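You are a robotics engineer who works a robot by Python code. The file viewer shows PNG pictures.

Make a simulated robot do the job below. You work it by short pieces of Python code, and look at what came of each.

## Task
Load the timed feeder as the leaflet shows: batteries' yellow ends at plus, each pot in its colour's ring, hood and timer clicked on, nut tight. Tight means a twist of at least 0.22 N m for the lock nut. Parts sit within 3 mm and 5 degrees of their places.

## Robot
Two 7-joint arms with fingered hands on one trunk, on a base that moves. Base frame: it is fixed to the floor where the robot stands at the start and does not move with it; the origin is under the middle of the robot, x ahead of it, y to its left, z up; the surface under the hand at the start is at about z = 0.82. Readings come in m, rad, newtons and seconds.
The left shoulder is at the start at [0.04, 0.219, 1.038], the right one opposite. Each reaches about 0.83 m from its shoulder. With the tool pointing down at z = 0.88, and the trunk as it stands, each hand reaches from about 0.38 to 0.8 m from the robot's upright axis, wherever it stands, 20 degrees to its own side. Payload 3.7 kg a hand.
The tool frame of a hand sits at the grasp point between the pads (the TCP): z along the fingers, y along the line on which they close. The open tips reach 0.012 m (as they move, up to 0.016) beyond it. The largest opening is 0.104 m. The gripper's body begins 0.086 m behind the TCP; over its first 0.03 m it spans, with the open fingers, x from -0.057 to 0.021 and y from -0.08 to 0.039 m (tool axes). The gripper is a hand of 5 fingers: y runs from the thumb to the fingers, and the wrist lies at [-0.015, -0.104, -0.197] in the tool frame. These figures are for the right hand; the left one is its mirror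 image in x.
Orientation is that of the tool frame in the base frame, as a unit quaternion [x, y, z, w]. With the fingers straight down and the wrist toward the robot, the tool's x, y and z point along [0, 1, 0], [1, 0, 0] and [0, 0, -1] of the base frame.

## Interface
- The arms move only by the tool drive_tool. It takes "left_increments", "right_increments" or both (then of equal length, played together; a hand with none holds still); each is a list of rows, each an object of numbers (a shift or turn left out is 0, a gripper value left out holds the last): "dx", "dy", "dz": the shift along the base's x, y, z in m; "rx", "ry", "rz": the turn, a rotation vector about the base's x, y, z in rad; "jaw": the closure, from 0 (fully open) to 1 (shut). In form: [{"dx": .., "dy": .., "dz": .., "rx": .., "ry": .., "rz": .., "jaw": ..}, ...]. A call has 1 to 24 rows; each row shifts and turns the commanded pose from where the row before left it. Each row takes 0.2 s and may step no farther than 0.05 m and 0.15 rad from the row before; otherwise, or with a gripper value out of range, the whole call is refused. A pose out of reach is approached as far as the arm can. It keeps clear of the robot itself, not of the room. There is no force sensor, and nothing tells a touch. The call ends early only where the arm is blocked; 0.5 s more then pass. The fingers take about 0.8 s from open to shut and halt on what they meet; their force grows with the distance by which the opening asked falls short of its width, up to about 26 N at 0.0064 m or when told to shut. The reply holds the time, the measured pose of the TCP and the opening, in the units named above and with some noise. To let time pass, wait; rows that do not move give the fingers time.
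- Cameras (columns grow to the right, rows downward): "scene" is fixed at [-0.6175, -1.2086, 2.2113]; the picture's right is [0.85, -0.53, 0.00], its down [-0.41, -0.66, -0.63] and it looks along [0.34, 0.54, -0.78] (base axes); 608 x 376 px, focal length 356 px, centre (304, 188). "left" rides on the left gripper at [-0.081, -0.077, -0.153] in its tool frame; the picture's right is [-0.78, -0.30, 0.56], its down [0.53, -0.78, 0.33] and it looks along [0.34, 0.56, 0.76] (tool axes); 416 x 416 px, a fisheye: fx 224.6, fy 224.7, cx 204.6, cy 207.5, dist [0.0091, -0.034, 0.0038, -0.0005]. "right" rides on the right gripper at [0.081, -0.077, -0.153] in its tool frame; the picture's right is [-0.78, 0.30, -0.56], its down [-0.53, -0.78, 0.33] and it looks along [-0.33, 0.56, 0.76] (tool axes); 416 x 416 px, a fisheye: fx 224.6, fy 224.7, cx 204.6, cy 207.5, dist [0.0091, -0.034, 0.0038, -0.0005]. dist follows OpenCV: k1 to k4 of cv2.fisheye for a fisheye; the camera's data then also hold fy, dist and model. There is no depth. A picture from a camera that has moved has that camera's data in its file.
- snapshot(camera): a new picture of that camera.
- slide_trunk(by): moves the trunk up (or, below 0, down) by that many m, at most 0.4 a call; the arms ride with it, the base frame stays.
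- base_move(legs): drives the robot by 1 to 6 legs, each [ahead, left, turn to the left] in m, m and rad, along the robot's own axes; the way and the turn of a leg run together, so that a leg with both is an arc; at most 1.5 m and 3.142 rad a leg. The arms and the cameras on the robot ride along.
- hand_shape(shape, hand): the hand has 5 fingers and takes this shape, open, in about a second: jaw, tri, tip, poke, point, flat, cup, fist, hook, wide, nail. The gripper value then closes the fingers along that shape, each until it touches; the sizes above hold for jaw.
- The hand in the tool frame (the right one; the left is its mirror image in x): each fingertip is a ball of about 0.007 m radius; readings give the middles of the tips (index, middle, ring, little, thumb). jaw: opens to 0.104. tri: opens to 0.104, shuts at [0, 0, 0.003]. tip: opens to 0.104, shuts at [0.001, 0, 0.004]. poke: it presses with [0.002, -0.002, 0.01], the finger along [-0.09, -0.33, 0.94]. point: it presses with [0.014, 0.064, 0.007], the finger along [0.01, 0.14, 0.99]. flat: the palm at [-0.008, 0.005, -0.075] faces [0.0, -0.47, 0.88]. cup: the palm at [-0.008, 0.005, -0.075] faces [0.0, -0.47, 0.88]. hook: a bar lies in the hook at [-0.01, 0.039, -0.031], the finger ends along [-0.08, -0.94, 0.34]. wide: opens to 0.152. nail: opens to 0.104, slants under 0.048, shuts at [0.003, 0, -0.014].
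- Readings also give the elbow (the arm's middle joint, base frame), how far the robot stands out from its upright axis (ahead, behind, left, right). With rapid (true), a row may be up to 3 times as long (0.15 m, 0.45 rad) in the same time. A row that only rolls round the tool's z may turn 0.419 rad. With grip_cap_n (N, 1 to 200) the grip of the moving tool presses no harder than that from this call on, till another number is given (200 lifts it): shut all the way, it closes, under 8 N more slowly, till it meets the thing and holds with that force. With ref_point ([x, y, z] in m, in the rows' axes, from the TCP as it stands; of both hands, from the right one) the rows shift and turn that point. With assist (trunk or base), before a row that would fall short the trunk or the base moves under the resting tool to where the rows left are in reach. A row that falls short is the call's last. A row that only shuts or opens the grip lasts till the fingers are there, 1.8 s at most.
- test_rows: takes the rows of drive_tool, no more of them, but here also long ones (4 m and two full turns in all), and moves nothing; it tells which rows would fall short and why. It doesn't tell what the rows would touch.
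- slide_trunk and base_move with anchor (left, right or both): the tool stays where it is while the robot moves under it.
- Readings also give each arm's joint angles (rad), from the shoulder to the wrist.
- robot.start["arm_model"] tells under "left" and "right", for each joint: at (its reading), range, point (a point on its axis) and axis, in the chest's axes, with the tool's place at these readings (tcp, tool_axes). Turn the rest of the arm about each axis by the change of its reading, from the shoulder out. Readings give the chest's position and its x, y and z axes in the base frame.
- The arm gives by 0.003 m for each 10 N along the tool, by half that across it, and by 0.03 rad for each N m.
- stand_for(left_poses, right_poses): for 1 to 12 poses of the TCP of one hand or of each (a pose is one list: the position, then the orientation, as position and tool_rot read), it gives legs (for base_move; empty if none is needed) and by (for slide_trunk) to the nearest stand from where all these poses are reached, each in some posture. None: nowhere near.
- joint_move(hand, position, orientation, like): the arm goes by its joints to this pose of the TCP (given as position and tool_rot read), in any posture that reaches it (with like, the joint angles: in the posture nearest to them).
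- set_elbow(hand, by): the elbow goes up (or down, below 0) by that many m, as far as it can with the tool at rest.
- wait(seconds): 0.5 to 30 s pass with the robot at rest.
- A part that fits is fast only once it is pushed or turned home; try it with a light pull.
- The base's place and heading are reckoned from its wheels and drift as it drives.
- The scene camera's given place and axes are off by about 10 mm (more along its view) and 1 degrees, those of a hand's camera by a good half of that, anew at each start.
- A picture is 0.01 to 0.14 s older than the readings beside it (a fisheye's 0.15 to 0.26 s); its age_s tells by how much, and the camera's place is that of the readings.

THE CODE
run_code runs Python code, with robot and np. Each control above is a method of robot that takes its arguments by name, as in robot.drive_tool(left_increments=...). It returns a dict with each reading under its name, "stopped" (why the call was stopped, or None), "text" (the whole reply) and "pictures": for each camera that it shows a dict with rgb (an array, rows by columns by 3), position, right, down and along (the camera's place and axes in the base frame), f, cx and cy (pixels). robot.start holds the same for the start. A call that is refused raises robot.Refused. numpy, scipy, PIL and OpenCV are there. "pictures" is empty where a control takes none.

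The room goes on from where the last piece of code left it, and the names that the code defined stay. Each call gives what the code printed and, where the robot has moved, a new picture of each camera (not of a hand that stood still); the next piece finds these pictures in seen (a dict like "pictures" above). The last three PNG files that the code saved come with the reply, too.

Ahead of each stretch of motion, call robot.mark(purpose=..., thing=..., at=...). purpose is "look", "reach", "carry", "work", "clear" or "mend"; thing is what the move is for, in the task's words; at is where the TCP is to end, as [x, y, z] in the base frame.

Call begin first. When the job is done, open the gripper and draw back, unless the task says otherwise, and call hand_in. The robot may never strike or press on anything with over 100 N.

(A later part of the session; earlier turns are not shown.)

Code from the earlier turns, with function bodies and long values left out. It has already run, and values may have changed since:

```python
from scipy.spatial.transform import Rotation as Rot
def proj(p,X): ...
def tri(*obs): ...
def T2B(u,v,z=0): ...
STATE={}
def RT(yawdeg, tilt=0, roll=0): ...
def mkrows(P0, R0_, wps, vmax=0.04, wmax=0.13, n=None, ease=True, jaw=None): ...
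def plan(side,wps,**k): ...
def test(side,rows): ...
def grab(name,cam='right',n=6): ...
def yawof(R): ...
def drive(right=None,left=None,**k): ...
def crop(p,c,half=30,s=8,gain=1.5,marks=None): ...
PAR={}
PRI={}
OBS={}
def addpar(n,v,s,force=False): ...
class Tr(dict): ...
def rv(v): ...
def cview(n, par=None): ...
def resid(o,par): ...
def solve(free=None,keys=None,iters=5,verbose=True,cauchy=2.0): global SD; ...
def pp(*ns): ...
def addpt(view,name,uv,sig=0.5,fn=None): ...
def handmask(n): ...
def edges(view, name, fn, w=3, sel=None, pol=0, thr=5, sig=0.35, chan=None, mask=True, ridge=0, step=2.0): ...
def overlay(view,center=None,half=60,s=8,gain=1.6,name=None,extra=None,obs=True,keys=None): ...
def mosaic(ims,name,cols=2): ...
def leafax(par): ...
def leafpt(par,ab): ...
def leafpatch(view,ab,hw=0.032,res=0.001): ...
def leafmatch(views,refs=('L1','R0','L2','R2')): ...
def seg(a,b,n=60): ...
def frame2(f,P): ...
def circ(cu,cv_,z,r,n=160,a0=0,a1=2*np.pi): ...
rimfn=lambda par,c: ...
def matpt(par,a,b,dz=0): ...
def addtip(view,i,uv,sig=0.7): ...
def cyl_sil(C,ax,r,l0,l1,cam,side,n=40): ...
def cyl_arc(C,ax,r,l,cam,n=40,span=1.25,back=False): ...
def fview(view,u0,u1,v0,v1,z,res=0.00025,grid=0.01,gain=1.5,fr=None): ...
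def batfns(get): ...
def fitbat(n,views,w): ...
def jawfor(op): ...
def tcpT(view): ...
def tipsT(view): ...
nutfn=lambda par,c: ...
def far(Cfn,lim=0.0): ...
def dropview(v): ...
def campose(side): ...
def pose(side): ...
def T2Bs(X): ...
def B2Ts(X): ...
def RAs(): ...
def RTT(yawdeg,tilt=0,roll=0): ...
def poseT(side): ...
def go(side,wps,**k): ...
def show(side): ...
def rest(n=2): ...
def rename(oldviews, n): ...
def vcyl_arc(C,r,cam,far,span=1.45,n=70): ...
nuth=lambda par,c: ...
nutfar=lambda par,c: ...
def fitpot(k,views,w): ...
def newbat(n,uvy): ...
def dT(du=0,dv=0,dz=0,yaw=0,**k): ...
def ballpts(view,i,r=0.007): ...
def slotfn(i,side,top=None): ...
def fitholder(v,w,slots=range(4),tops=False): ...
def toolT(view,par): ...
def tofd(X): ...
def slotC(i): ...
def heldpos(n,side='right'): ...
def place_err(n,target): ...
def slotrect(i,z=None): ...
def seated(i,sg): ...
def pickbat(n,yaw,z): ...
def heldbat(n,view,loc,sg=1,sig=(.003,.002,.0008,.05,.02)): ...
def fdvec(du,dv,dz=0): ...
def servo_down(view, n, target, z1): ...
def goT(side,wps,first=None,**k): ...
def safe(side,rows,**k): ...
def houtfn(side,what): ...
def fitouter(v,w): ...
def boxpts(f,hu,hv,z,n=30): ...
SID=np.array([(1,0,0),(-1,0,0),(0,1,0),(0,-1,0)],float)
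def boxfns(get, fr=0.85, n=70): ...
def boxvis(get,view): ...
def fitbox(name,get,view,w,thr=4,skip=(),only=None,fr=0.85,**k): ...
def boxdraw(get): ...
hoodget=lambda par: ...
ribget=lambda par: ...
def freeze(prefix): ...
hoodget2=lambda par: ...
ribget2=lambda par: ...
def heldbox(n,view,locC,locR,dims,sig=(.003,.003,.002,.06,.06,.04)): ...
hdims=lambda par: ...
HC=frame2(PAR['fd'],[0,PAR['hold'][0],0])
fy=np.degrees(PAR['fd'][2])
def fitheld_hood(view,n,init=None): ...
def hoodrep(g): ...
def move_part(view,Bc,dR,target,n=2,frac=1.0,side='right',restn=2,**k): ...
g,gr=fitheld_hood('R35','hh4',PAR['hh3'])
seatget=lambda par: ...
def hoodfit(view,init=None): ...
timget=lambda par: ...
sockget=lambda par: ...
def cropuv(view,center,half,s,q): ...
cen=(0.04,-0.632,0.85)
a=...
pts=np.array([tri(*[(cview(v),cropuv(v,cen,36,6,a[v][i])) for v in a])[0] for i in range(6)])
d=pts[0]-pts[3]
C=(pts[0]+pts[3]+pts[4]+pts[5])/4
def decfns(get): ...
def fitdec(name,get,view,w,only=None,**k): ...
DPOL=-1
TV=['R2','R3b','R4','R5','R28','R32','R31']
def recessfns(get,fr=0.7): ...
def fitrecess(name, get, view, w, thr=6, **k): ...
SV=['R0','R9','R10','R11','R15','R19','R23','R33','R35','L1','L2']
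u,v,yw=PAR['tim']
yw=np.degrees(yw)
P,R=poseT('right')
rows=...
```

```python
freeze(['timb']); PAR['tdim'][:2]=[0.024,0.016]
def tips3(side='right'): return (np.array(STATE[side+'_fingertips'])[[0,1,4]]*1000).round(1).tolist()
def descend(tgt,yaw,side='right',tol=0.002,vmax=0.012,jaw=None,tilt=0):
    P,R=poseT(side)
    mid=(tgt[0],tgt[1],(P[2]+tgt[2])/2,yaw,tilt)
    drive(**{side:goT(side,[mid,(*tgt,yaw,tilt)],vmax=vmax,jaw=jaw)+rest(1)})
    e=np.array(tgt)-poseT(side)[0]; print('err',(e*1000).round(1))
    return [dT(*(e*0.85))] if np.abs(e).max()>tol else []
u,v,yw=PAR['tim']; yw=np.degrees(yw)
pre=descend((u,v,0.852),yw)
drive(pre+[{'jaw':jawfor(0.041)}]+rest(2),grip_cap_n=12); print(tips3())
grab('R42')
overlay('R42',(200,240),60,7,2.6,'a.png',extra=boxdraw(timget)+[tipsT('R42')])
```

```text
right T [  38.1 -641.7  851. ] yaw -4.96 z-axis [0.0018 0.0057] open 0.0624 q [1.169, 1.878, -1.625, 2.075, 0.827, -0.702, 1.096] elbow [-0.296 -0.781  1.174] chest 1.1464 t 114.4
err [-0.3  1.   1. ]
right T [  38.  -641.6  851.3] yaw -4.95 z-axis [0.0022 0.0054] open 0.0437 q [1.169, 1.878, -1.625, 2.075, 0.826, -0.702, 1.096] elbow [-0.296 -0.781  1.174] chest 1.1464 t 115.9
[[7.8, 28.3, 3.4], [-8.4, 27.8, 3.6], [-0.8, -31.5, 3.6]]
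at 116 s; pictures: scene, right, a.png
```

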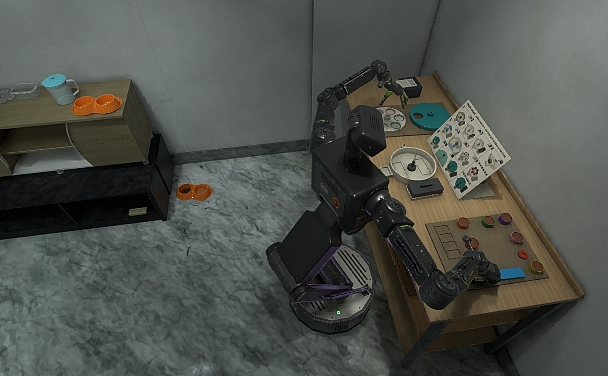

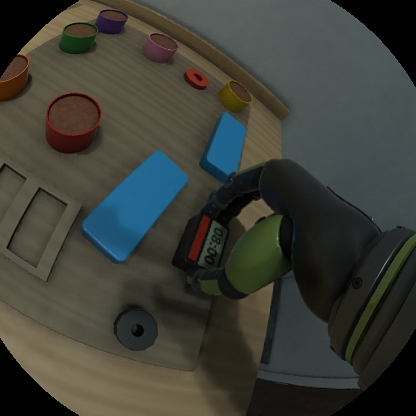

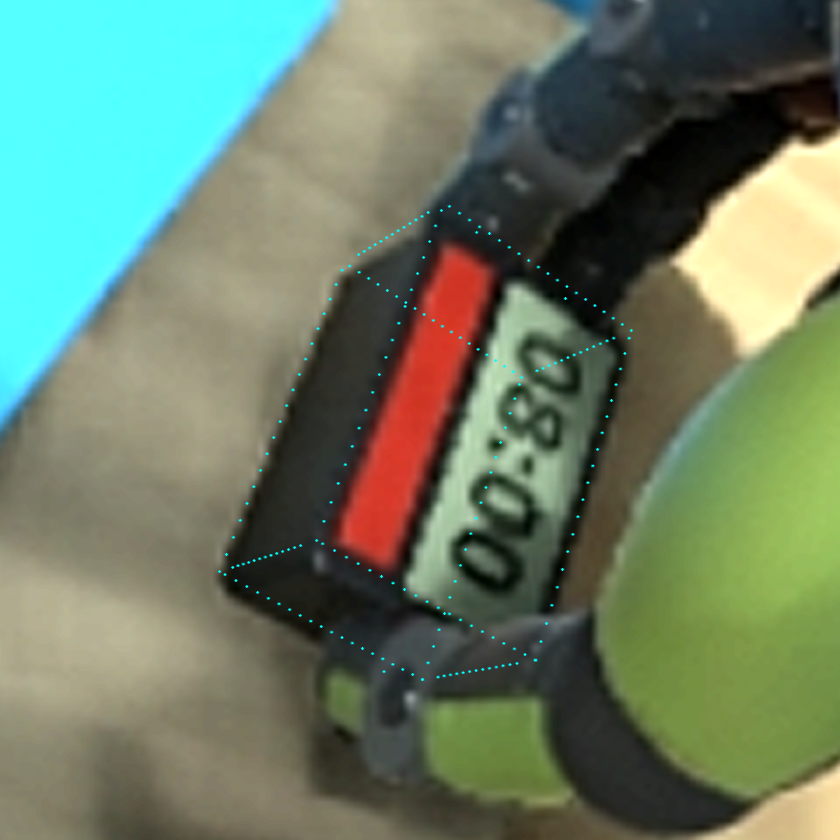

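```python
P1,R1_=tcpT('R42'); C,Rh,_,_,_=timget(PAR)
tlocC=(C-P1)@R1_+[0,-0.0018,0]; tlocR=R1_.T@Rh; print(tlocC)
SC=sockget(PAR)[0]; P,R=poseT('right'); yw=PAR['tim'][2]
tp=SC-RTT(90+fy)@tlocC
robot.mark(purpose="carry",thing="timer",at=list(T2B(tp[0],tp[1],0.859)))
rows=goT('right',[(P[0],P[1]+0.005,0.885,-4),(-0.03,-0.46,0.915,25),(-0.13,-0.22,0.918,68),(tp[0],tp[1]-0.02,0.895,90),(tp[0],tp[1],0.877,90+fy-0.3)],first=(0,0,0.006),vmax=0.042)
print(len(rows)); safe('right',rows+rest(2)); print(tips3())
grab('R43'); grab('L12','left')
tdims=lambda par:(0.024,0.016,0.0247)
def fitheld_tim(view,n,init=None):
    g=heldbox(n,view,tlocC,tlocR,tdims,sig=(.002,.002,.001,.03,.05,.04))
    if init is not None: PAR[n][:]=init
    for w in (3,2,1.5):
        fitdec(n,g,view,w,mask=False,only=['ro','gi','go','e1'])
        solve(free=lambda m:m==n,verbose=False)
    return g
g=fitheld_tim('R43','ht1'); pp('ht1')
overlay('R43',(190,240),70,7,1.7,'a.png',extra=boxdraw(g)+boxdraw(sockget)[:8:2])
```

```text
[ 0.00096486 -0.00210323 -0.00447751]
20
right hand would fall short: row 9, 10, 11, 12, 13 (row 9: joint 4 at its end (1 is at the shoulder); short by 0.04 m and 0.105 rad; another posture of the arm reaches the last pose; with assist the robot looks for a place from which the rows are in reach)
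right fingertips at the last pose, as now bent (base frame): [[0.378, -0.348, 0.874], [0.393, -0.353, 0.874], [0.397, -0.391, 0.94], [0.408, -0.396, 0.945], [0.366, -0.407, 0.875]]
Traceback (most recent call last):
  File "code68", line 8, in <module>
    print(len(rows)); safe('right',rows+rest(2)); print(tips3())
                      ~~~~^^^^^^^^^^^^^^^^^^^^^^
  File "code43", line 10, in safe
    if 'every row is in reach' not in t['text']: print(t['text']); raise RuntimeError('not in reach')
                                                                   ^^^^^^^^^^^^^^^^^^^^^^^^^^^^^^^^^^
RuntimeError: not in reach
at 116 s; pictures: scene
```

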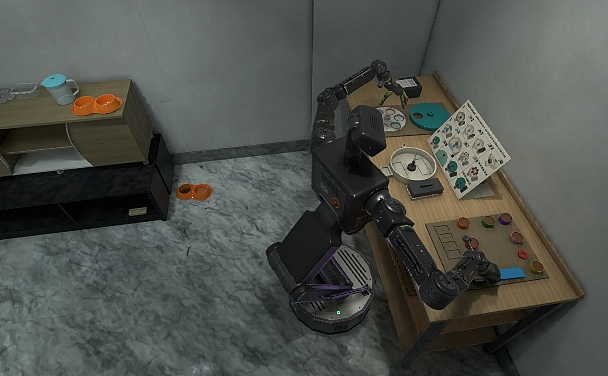

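```python
rows=goT('right',[(P[0],P[1]+0.005,0.885,0),(0.02,-0.48,0.92,50),(-0.07,-0.22,0.928,85),(tp[0]+0.005,tp[1]-0.03,0.905,92),(tp[0],tp[1],0.877,90+fy-0.3)],first=(0,0,0.006),vmax=0.042)
print(len(rows)); safe('right',rows+rest(2)); print(tips3())
grab('R43'); grab('L12','left')
tdims=lambda par:(0.024,0.016,0.0247)
def fitheld_tim(view,n,init=None):
    g=heldbox(n,view,tlocC,tlocR,tdims,sig=(.002,.002,.001,.03,.05,.04))
    if init is not None: PAR[n][:]=init
    for w in (3,2,1.5):
        fitdec(n,g,view,w,mask=False,only=['ro','gi','go','e1'])
        solve(free=lambda m:m==n,verbose=False)
    return g
g=fitheld_tim('R43','ht1'); pp('ht1')
overlay('R43',(190,240),70,7,1.7,'a.png',extra=boxdraw(g)+boxdraw(sockget)[:8:2])
```

```text
23
Traceback (most recent call last):
  File "code69", line 3, in <module>
    print(len(rows)); safe('right',rows+rest(2)); print(tips3())
                      ~~~~^^^^^^^^^^^^^^^^^^^^^^
  File "code43", line 9, in safe
    t=robot.test_rows(**{side+'_increments':rows})
Refused: the rows must be a list of 1 to 24 entries
at 116 s; pictures: none, as the robot has not moved
```

```python
rows=goT('right',[(P[0],P[1]+0.005,0.885,0),(0.02,-0.48,0.92,50),(-0.07,-0.22,0.928,85),(tp[0]+0.005,tp[1]-0.03,0.905,92),(tp[0],tp[1],0.877,90+fy-0.3)],first=(0,0,0.006),vmax=0.046,wmax=0.14)
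print(len(rows)); safe('right',rows+rest(2)); print(tips3())
grab('R43'); grab('L12','left')
tdims=lambda par:(0.024,0.016,0.0247)
def fitheld_tim(view,n,init=None):
    g=heldbox(n,view,tlocC,tlocR,tdims,sig=(.002,.002,.001,.03,.05,.04))
    if init is not None: PAR[n][:]=init
    for w in (3,2,1.5):
        fitdec(n,g,view,w,mask=False,only=['ro','gi','go','e1'])
        solve(free=lambda m:m==n,verbose=False)
    return g
g=fitheld_tim('R43','ht1'); pp('ht1')
overlay('R43',(190,240),70,7,1.7,'a.png',extra=boxdraw(g)+boxdraw(sockget)[:8:2])
```

```text
21
right T [-163.   -14.8  879.8] yaw 93.03 z-axis [-0.0018 -0.0025] open 0.0429 q [1.265, 0.206, -1.471, 1.799, 1.061, -1.059, 0.375] elbow [-0.053 -0.396  1.058] chest 1.1476 t 121.2
[[9.2, 27.0, 4.6], [-8.4, 28.4, 4.9], [-0.7, -33.1, 2.7]]
ht1 [ 0.4 -2.7 -4.5 16.8 20.7 -0.6] +- [ 0.5  0.7  0.9 22.7 11.9 12.9]
at 121 s; pictures: scene, right, a.png
```

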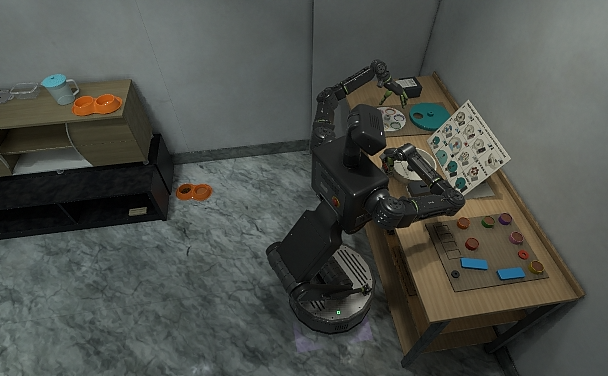

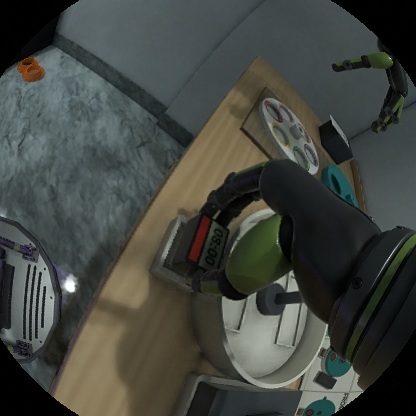

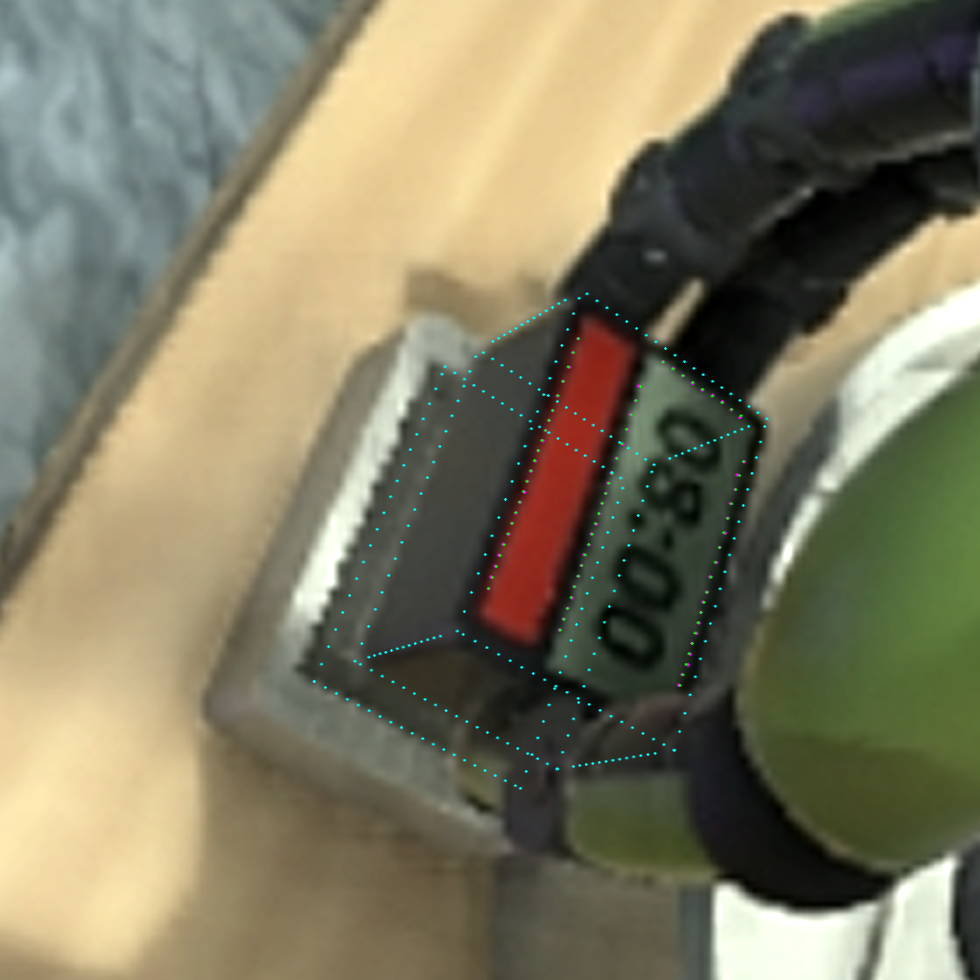

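```python
RF=recessfns(sockget)
def fit_sock_close(view,n,g):
    for w in (3,2,1.5):
        edges(view,'sockt1',RF['t1'],w=w,thr=6,step=1.5,mask=False); edges(view,'sockt3',RF['t3'],w=w,thr=6,step=1.5,mask=False,sel=np.arange(40)<22)
        edges(view,'rim',rimfn,w=w,ridge=1,thr=8,sel=lambda X,c:(X[:,1]<-0.03)|(X[:,1]>0.04))
        F=boxfns(g)
        edges(view,n+'b2',F['b2'],w=min(w,2),thr=6,step=1.5,mask=False)
        fitdec(n,g,view,min(w,2),mask=False,only=['ro','gi','go','e1']); edges(view,n+'e2',decfns(g)['e2'],w=1.5,thr=5,step=1.5,chan=[0,1,0],pol=1,mask=False,sel=np.arange(50)<14)
        solve(free=lambda m:m in(n,'sock','vn_'+view),verbose=False)
    pp(n,'sock','vn_'+view)
fit_sock_close('R43','ht1',g)
def timrep(g):
    C,R,a,b,h=g(PAR); Bc=C-R[:,2]*h; SC=sockget(PAR)[0]
    Rf=rv([0,0,PAR['fd'][2]+np.pi/2]); dR=Rot.from_matrix(Rf@R.T).as_rotvec()
    print('bottom centre - socket',((tofd(Bc)-tofd(SC*[1,1,0]))*1000).round(1).tolist(),'turn needed',np.degrees(dR).round(2))
    return Bc,dR
Bc,dR=timrep(g)
overlay('R43',(190,245),50,10,1.9,'a.png',extra=boxdraw(sockget)[:8:2])
overlay('R43',(260,300),116,4,1.3,'b.png')
```

```text
ht1 [ 0.1 -2.6 -4.1  5.9 13.8 -6.7] +- [0.2 0.3 0.4 8.6 4.5 5.6]
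sock [-1.414e+02  8.000e-01  1.720e+01  2.520e+01  8.456e+02  8.382e+02] +- [0.1 0.2 0.1 0.1 0.2 0.2]
vn_R43 [ 1.5  0.3  1.   1.2  2.2 -1.7] +- [0.2 0.2 0.2 0.8 0.8 0.9]
bottom centre - socket [0.2, -0.4, 859.5] turn needed [ 0.51 -0.42 -0.43]
at 121 s; pictures: a.png, b.png
```

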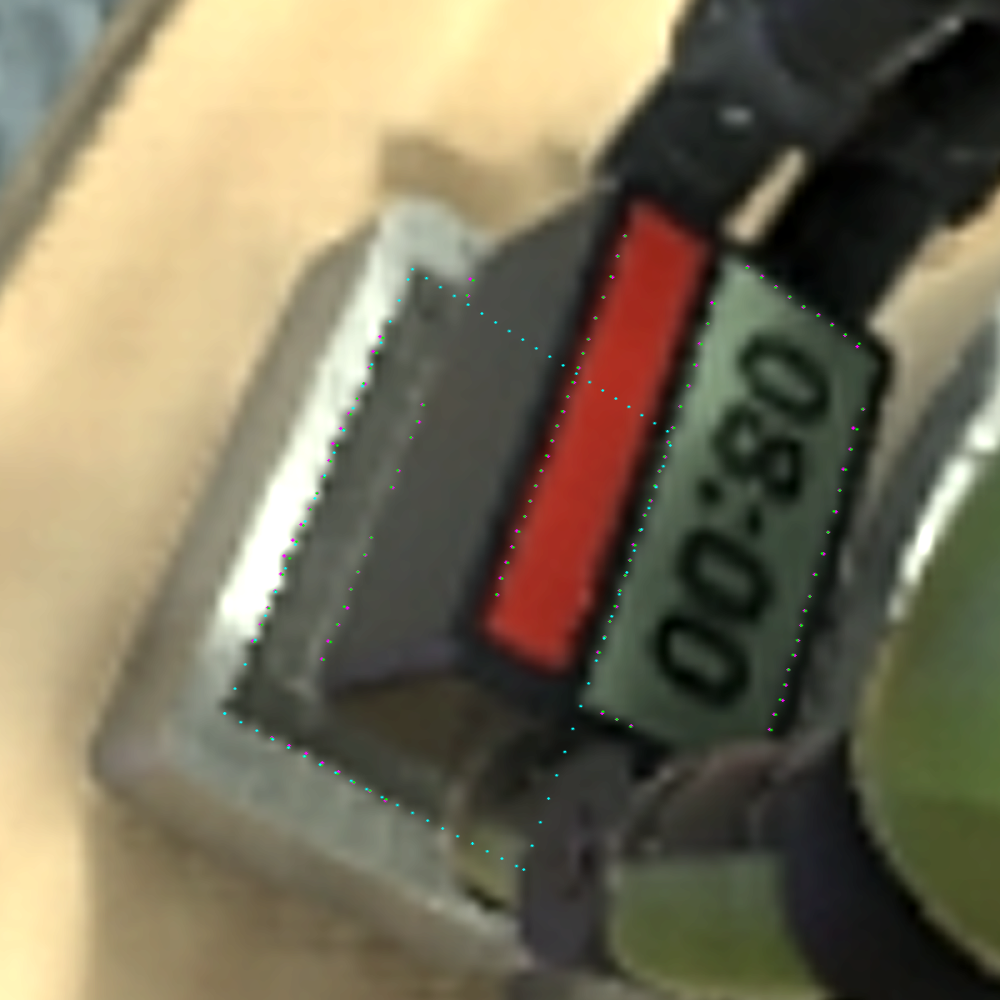

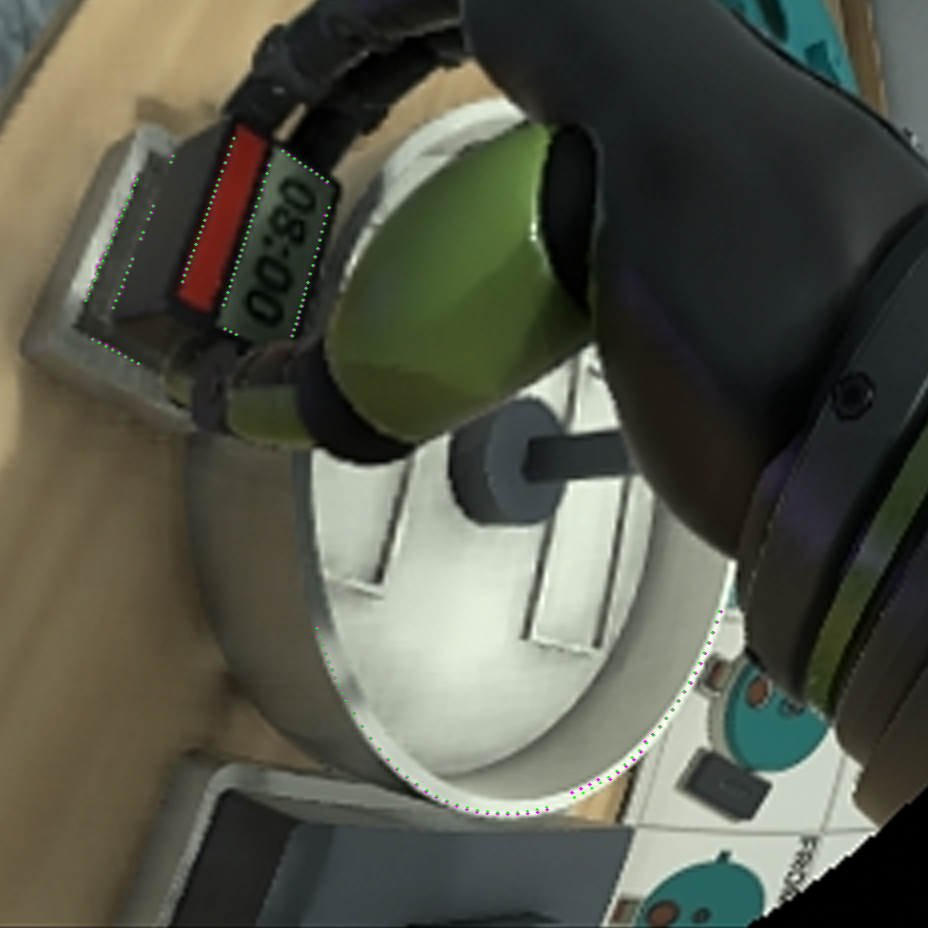

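```python
VN=[.0007]*3+[.0015]*3
SC=sockget(PAR)[0]; tg=SC.copy(); tg[2]=0.8485
drive(move_part('R43',Bc,dR,tg,2,frac=0.7)+rest(2)); grab('R44')
g=fitheld_tim('R44','ht2',PAR['ht1']); fit_sock_close('R44','ht2',g); Bc,dR=timrep(g)
overlay('R44',(190,245),50,10,1.9,'a.png',extra=boxdraw(sockget)[:8:2])
```

```text
right T [-160.6  -13.9  866.9] yaw 92.99 z-axis [0.0096 0.0021] open 0.0429 q [1.243, 0.206, -1.487, 1.794, 1.025, -1.042, 0.377] elbow [-0.056 -0.401  1.048] chest 1.1476 t 122.2
ht2 [ 2.8 -4.5 -8.  32.6 59.1 16.1] +- [0.2 0.2 0.4 8.  4.2 5.4]
sock [-1.414e+02  8.000e-01  1.720e+01  2.520e+01  8.456e+02  8.382e+02] +- [0.1 0.1 0.1 0.1 0.1 0.1]
vn_R44 [-0.4  0.1 -0.1 -0.3  0.5 -0.3] +- [0.3 0.3 0.4 1.3 1.3 1.4]
bottom centre - socket [-3.0, -3.4, 850.1] turn needed [ 2.01 -2.37  1.  ]
at 122 s; pictures: scene, right, a.png
```

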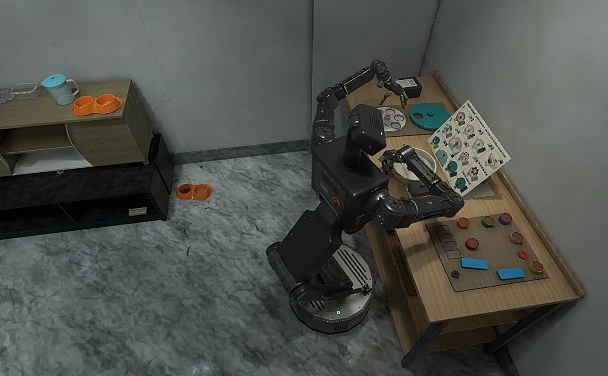

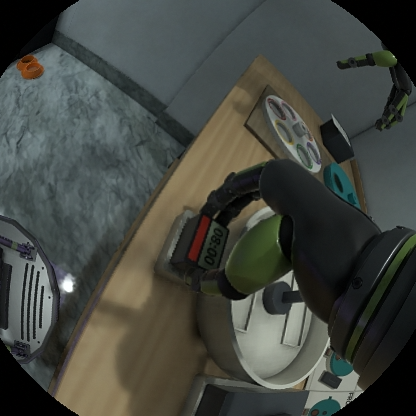

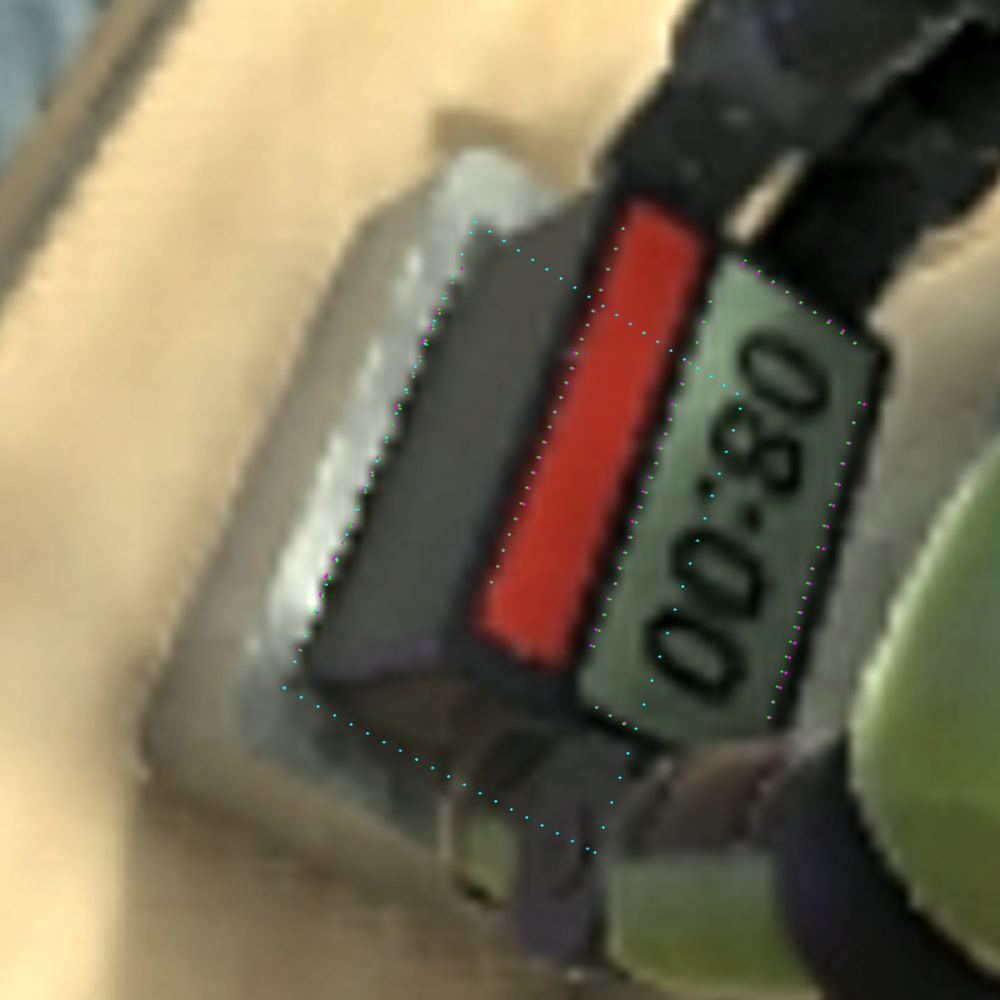

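```python
OBS.pop(('R44','ht2b2'),None)
addpar('ht2',PAR['ht1'].copy(),(.0007,.0007,.0003,.005,.005,.01),force=True)
for w in (2,1.5):
    fitdec('ht2',g,'R44',w,mask=False,only=['ro','gi','go','e1']); solve(free=lambda m:m in('ht2','vn_R44'),verbose=False)
pp('ht2','vn_R44'); Bc,dR=timrep(g)
def drop_pts(g,z):
    out=[]
    for X in boxdraw(g)[1:8:2]: Y=X.copy(); Y[:,2]=z; out.append(Y)
    return out
overlay('R44',(190,245),50,10,1.9,'a.png',extra=boxdraw(g))
```

```text
ht2 [ 0.7 -2.6 -4.2  4.6  9.7  0. ] +- [0.1 0.2 0.3 4.2 4.3 4.6]
vn_R44 [-0.4  0.1 -0.1 -0.3  0.5 -0.3] +- [0.3 0.3 0.4 1.3 1.3 1.4]
bottom centre - socket [0.4, -0.8, 846.2] turn needed [0.26 0.37 0.08]
at 122 s; pictures: a.png
```

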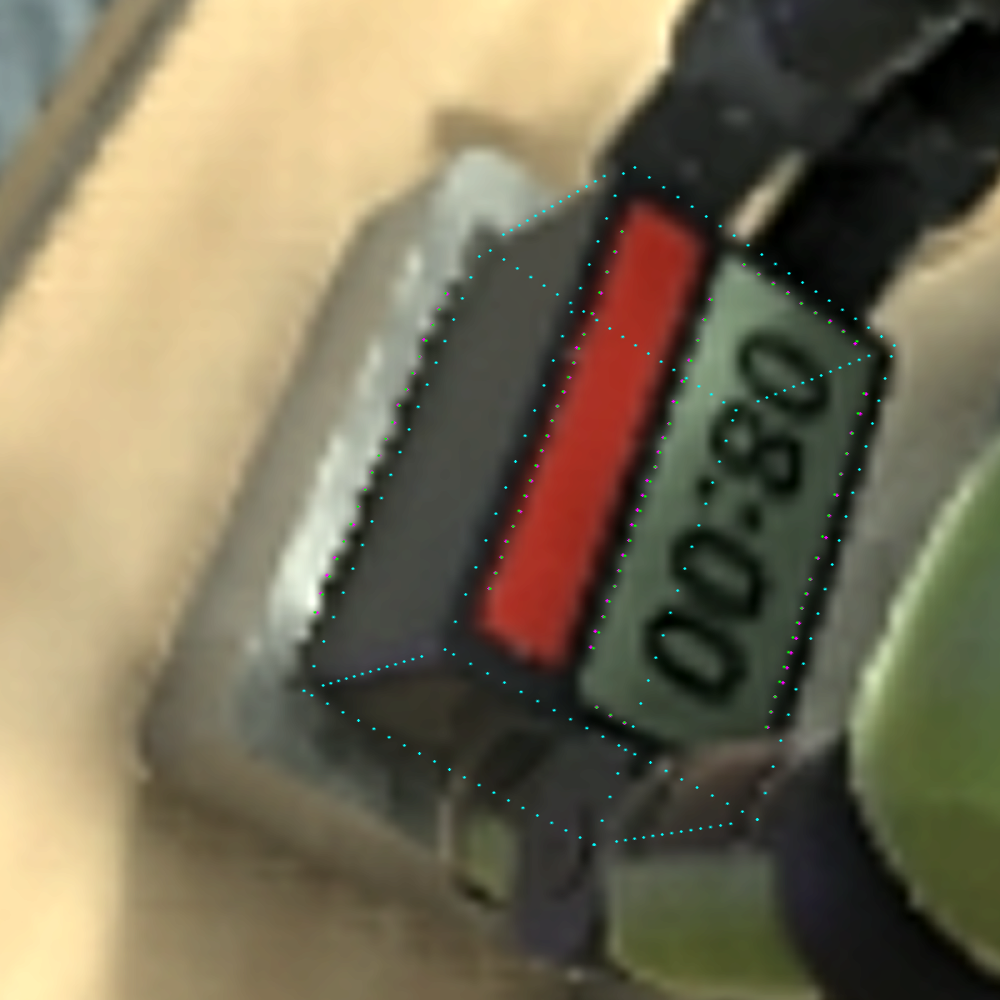

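```python
drive([dT(*fdvec(-0.0004,0.0003,-0.002)),dT(dz=-0.003),dT(dz=-0.003)]+rest(2)); print(tips3())
def timcheck(view,n,prev):
    grab(view); g=heldbox(n,view,tlocC,tlocR,tdims); addpar(n,PAR[prev].copy(),(.001,.001,.002,.01,.01,.02),force=True)
    for w in (3,2,1.5):
        fitdec(n,g,view,w,mask=False,only=['ro','gi','go','e1']); edges(view,n+'e2',decfns(g)['e2'],w=1.5,thr=5,step=1.5,chan=[0,1,0],pol=1,mask=False,sel=np.arange(50)<14)
        edges(view,'rim',rimfn,w=w,ridge=1,thr=8,sel=lambda X,c:(X[:,1]<-0.03)|(X[:,1]>0.04))
        edges(view,'sockt1',RF['t1'],w=1.5,thr=6,step=1.5,mask=False)
        solve(free=lambda m:m in(n,'vn_'+view),verbose=False)
    pp(n); timrep(g); return g
g=timcheck('R45','ht3','ht2')
overlay('R45',(190,245),50,10,1.9,'a.png',extra=boxdraw(sockget)[:8:2])
```

```text
right T [-161.3  -12.5  860.4] yaw 93.06 z-axis [0.0105 0.0063] open 0.0444 q [1.23, 0.202, -1.494, 1.785, 1.009, -1.03, 0.374] elbow [-0.053 -0.401  1.046] chest 1.147 t 123.7
[[7.5, 28.3, 4.2], [-9.1, 28.2, 3.5], [0.0, -32.2, 1.9]]
ht3 [ 0.4 -2.8 -5.2  4.3  6.2  5.4] +- [0.3 0.4 0.6 7.1 7.8 5.7]
bottom centre - socket [0.2, 0.7, 841.2] turn needed [-0.03  0.66  0.31]
at 124 s; pictures: scene, right, a.png
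```

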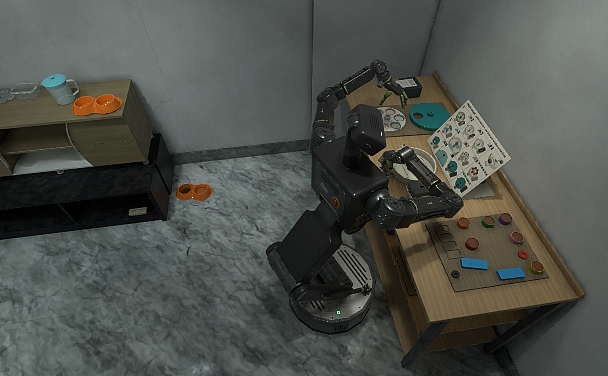

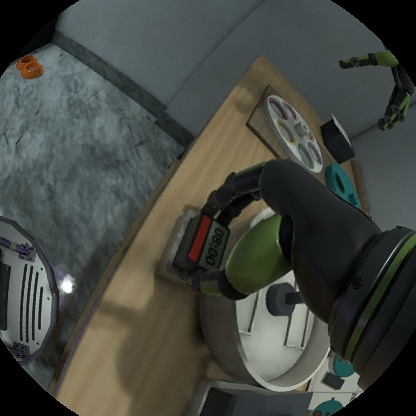

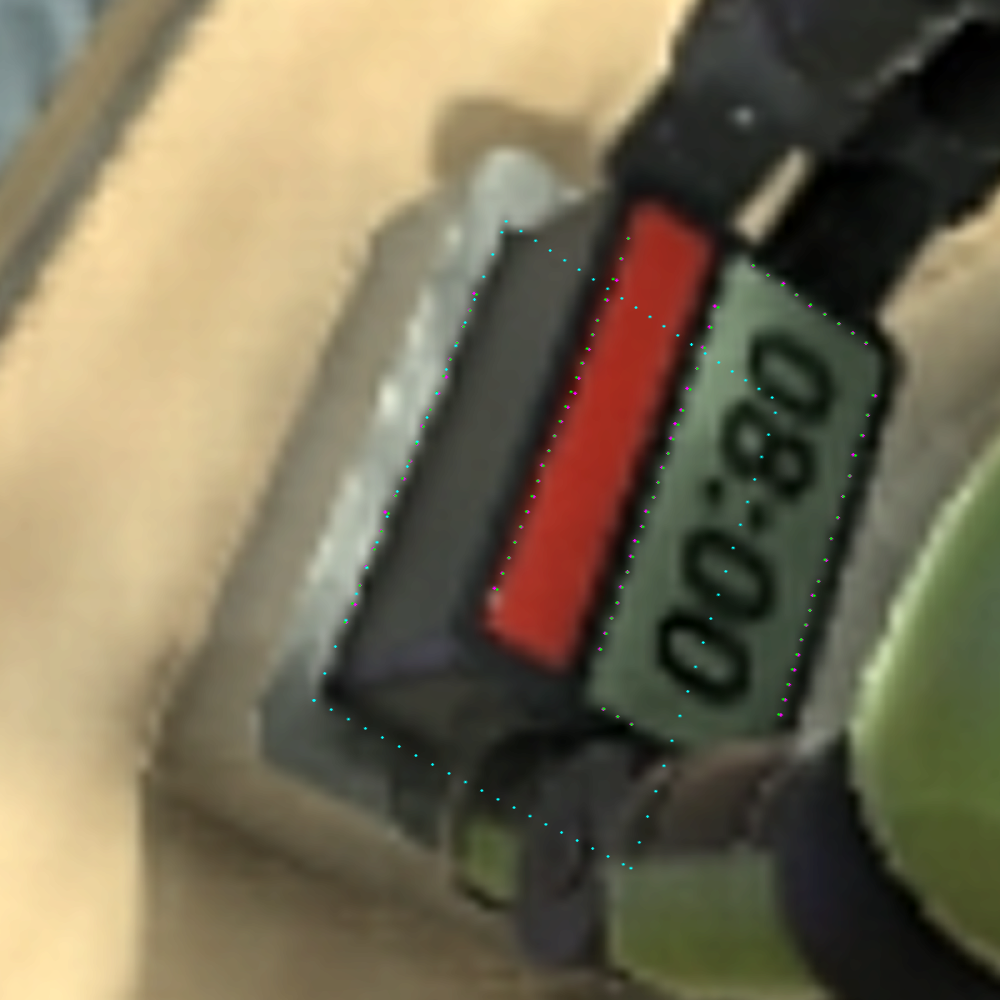

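```python
robot.mark(purpose="work",thing="timer",at=list(T2B(-0.161,-0.013,0.857)))
drive([dT(dz=-0.002),dT(dz=-0.002)]+rest(2)); print(tips3())
g=timcheck('R46','ht4','ht3')
drive([dT(dz=-0.003)]+rest(2)); print(tips3())
g=timcheck('R47','ht5','ht4')
mosaic([overlay(v,(190,245),45,7,1.9,extra=boxdraw(sockget)[:8:2]) for v in('R46','R47')],'a.png')
```

```text
right T [-161.9  -12.9  858.9] yaw 93.11 z-axis [0.0093 0.0093] open 0.0444 q [1.225, 0.202, -1.496, 1.784, 1.004, -1.025, 0.372] elbow [-0.056 -0.4    1.041] chest 1.147 t 124.6
[[8.2, 27.2, 4.2], [-9.6, 26.9, 3.8], [0.0, -32.2, 1.9]]
ht4 [ 0.5 -2.9 -5.9  2.4  5.1  2.2] +- [0.3 0.4 0.6 7.1 7.7 5.7]
bottom centre - socket [-0.0, 0.6, 840.4] turn needed [-0.33  0.68  0.06]
right T [-160.9  -11.2  854.8] yaw 93.06 z-axis [0.011  0.0075] open 0.0444 q [1.22, 0.202, -1.499, 1.778, 1.0, -1.021, 0.37] elbow [-0.059 -0.399  1.041] chest 1.147 t 125.3
[[8.2, 27.2, 4.2], [-9.6, 26.9, 3.8], [0.0, -32.2, 1.9]]
ht5 [ 0.4 -3.  -5.8  2.1  6.7 -5. ] +- [0.3 0.4 0.6 7.2 7.7 5.8]
bottom centre - socket [0.4, 0.9, 836.8] turn needed [-0.18  0.68 -0.25]
at 125 s; pictures: scene, right, a.png
```

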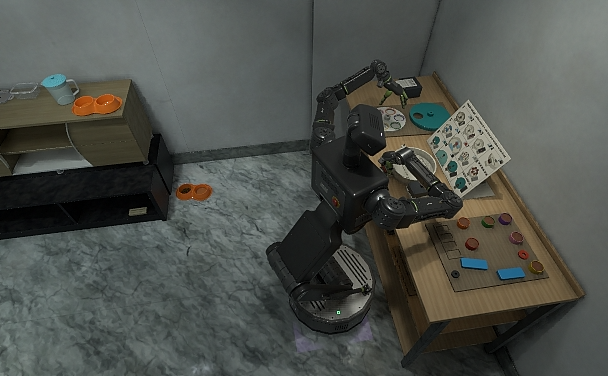

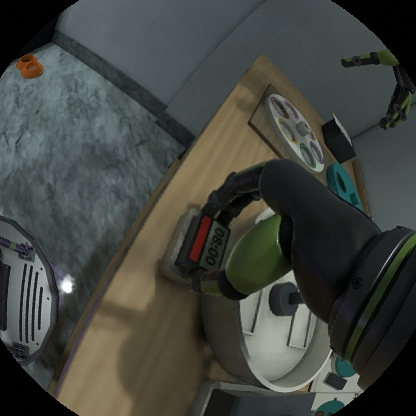

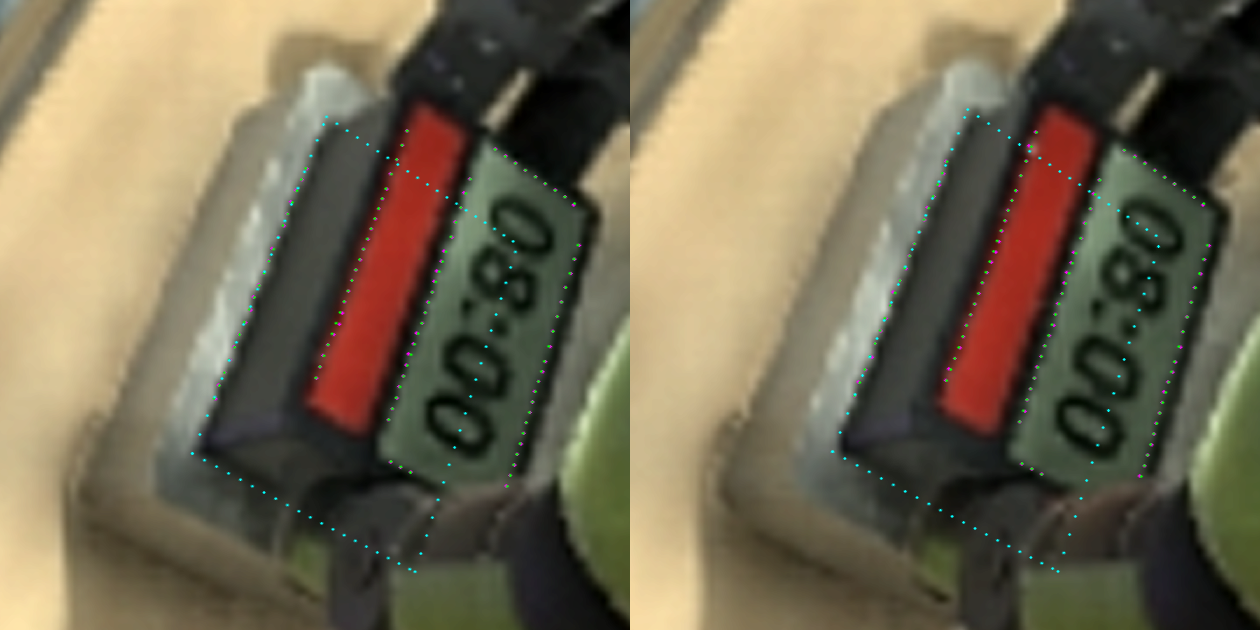

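```python
drive([dT(dz=-0.0025)]+rest(1)); g=timcheck('R48','ht6','ht5')
drive([dT(dz=0.004),dT(dz=0.003),dT(dz=0.002)]+rest(2)); print(tips3())
g=timcheck('R49','ht7','ht6')
mosaic([overlay(v,(190,245),45,7,1.9,extra=boxdraw(sockget)[:8:2]) for v in('R48','R49')],'a.png')
```

```text
right T [-162.   -12.1  857.6] yaw 93.09 z-axis [0.0112 0.0106] open 0.0444 q [1.218, 0.201, -1.501, 1.777, 0.997, -1.019, 0.368] elbow [-0.056 -0.4    1.038] chest 1.1476 t 125.8
ht6 [-0.2 -2.7 -5.5  2.7 12.  -7.5] +- [0.4 0.4 0.6 7.2 7.6 5.8]
bottom centre - socket [0.4, 1.3, 836.7] turn needed [-0.36  0.27 -0.45]
right T [-162.6  -11.4  856.5] yaw 92.90 z-axis [0.0107 0.0052] open 0.0438 q [1.222, 0.202, -1.497, 1.785, 0.998, -1.03, 0.377] elbow [-0.055 -0.4    1.039] chest 1.1477 t 126.9
[[8.2, 27.2, 4.2], [-9.4, 27.8, 3.7], [-0.9, -31.9, 2.9]]
ht7 [-0.1 -2.8 -4.9  0.6 15.4 -4.7] +- [0.4 0.4 0.6 7.2 7.6 5.8]
bottom centre - socket [0.2, 1.2, 836.7] turn needed [-0.14  0.14 -0.06]
at 127 s; pictures: scene, a.png
```

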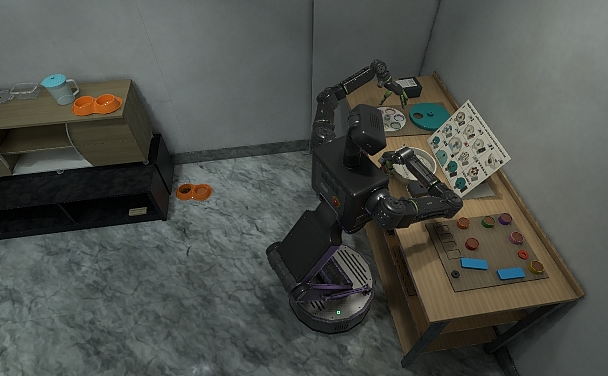

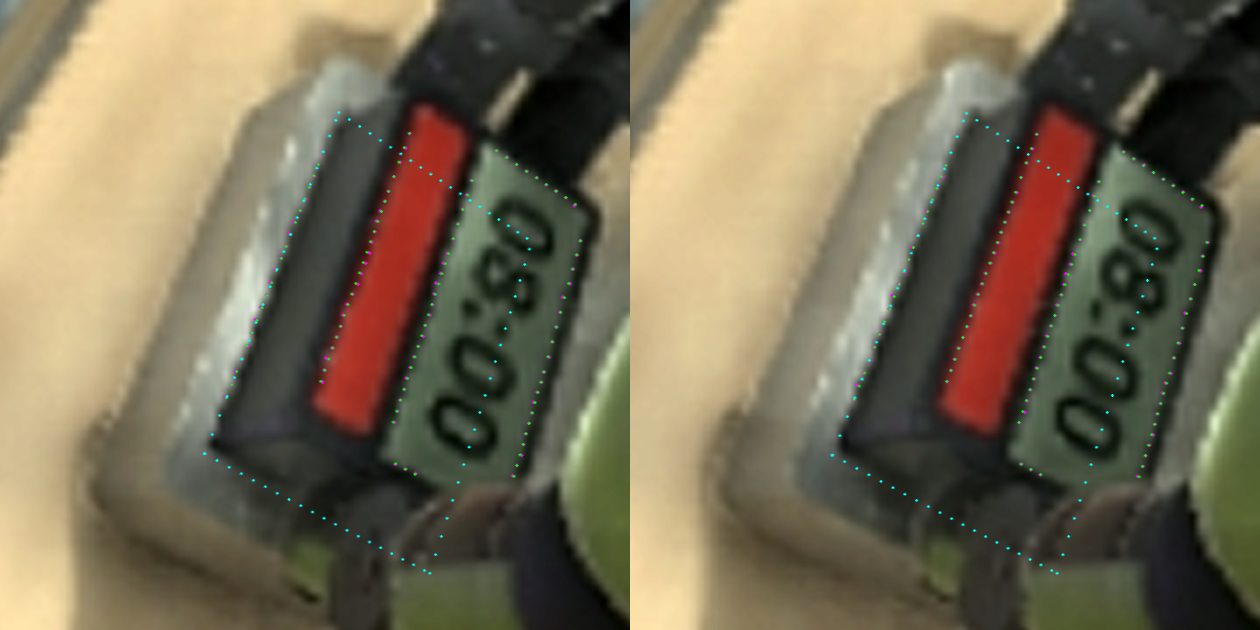

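```python
drive([dT(dz=0.002)]+rest(2)); g=timcheck('R50','ht8','ht7'); print(toolT('R50',PAR)[0])
robot.mark(purpose="clear",thing="timer",at=list(T2B(-0.16,-0.013,0.90)))
drive([{'jaw':jawfor(0.060)}]+rest(1)); grab('R51')
for w in (3,2,1.5):
    edges('R51','rim',rimfn,w=w,ridge=1,thr=8,sel=lambda X,c:(X[:,1]<-0.03)|(X[:,1]>0.04)); edges('R51','sockt1',RF['t1'],w=w,thr=6,step=1.5,mask=False); edges('R51','sockt3',RF['t3'],w=w,thr=6,step=1.5,mask=False,sel=np.arange(40)<22)
    solve(free=lambda m:m=='vn_R51',verbose=False)
print(toolT('R51',PAR)[0])
tseat=lambda par:(sockget(par)[0]*[1,1,0]+[0,0,0.8367+0.0247],rv([0,0,par['fd'][2]+np.pi/2]),0.024,0.016,0.0247)
overlay('R51',(190,245),45,8,1.9,'a.png',extra=boxdraw(tseat)[:8:2])
# ice packs and their recesses, from earlier pictures
addpar('ice1',[0.052,-0.570,np.radians(-15)],[.02,.02,.2]); addpar('ice2',[0.180,-0.636,np.radians(-2)],[.02,.02,.2]); addpar('idim',[0.051,0.020,0.843,0.831],[.005,.005,.01,.001])
iceget=lambda n:(lambda par:(np.array([par[n][0],par[n][1],par['idim'][2]]),rv([0,0,par[n][2]]),par['idim'][0],par['idim'][1],par['idim'][2]-par['idim'][3]))
mosaic([overlay(v,(0.11,-0.6,0.84),80,4,1.6,extra=boxdraw(iceget('ice1'))+boxdraw(iceget('ice2')),obs=False) for v in ('R41','R2','R3b','R28')],'b.png',2)
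addpar('rec',[0.061,0.0215,0.0525,0.8315,0.828],[.01,.005,.005,.01,.01])
recget=lambda sg:(lambda par:(frame2(par['fd'],[sg*par['rec'][0],0,par['rec'][3]]),rv([0,0,par['fd'][2]]),par['rec'][1],par['rec'][2],par['rec'][3]-par['rec'][4]))
mosaic([overlay(v,(-0.02,-0.008,0.83),54,6,1.0,extra=boxdraw(recget(1))[:8:2]+boxdraw(recget(-1))[:8:2],obs=False) for v in ('R0','R9','L1','L9')],'c.png',2)
```

```text
right T [-163.   -12.4  857.8] yaw 93.07 z-axis [0.0086 0.0022] open 0.0433 q [1.223, 0.202, -1.496, 1.784, 1.005, -1.03, 0.372] elbow [-0.054 -0.399  1.042] chest 1.1477 t 128.0
ht8 [ 0.3 -2.5 -3.9 -0.6 18.  -2.6] +- [0.3 0.4 0.6 7.2 7.7 5.8]
bottom centre - socket [0.1, 0.9, 836.7] turn needed [-0.06 -0.13 -0.12]
[-0.16123416 -0.01258358  0.85749042]
right T [-162.   -12.2  859.6] yaw 93.06 z-axis [0.0088 0.0038] open 0.0615 q [1.227, 0.201, -1.492, 1.784, 1.009, -1.033, 0.372] elbow [-0.053 -0.401  1.043] chest 1.1479 t 129.2
[-0.16096964 -0.01211626  0.86015296]
at 129 s; pictures: scene, right, a.png, b.png, c.png
```

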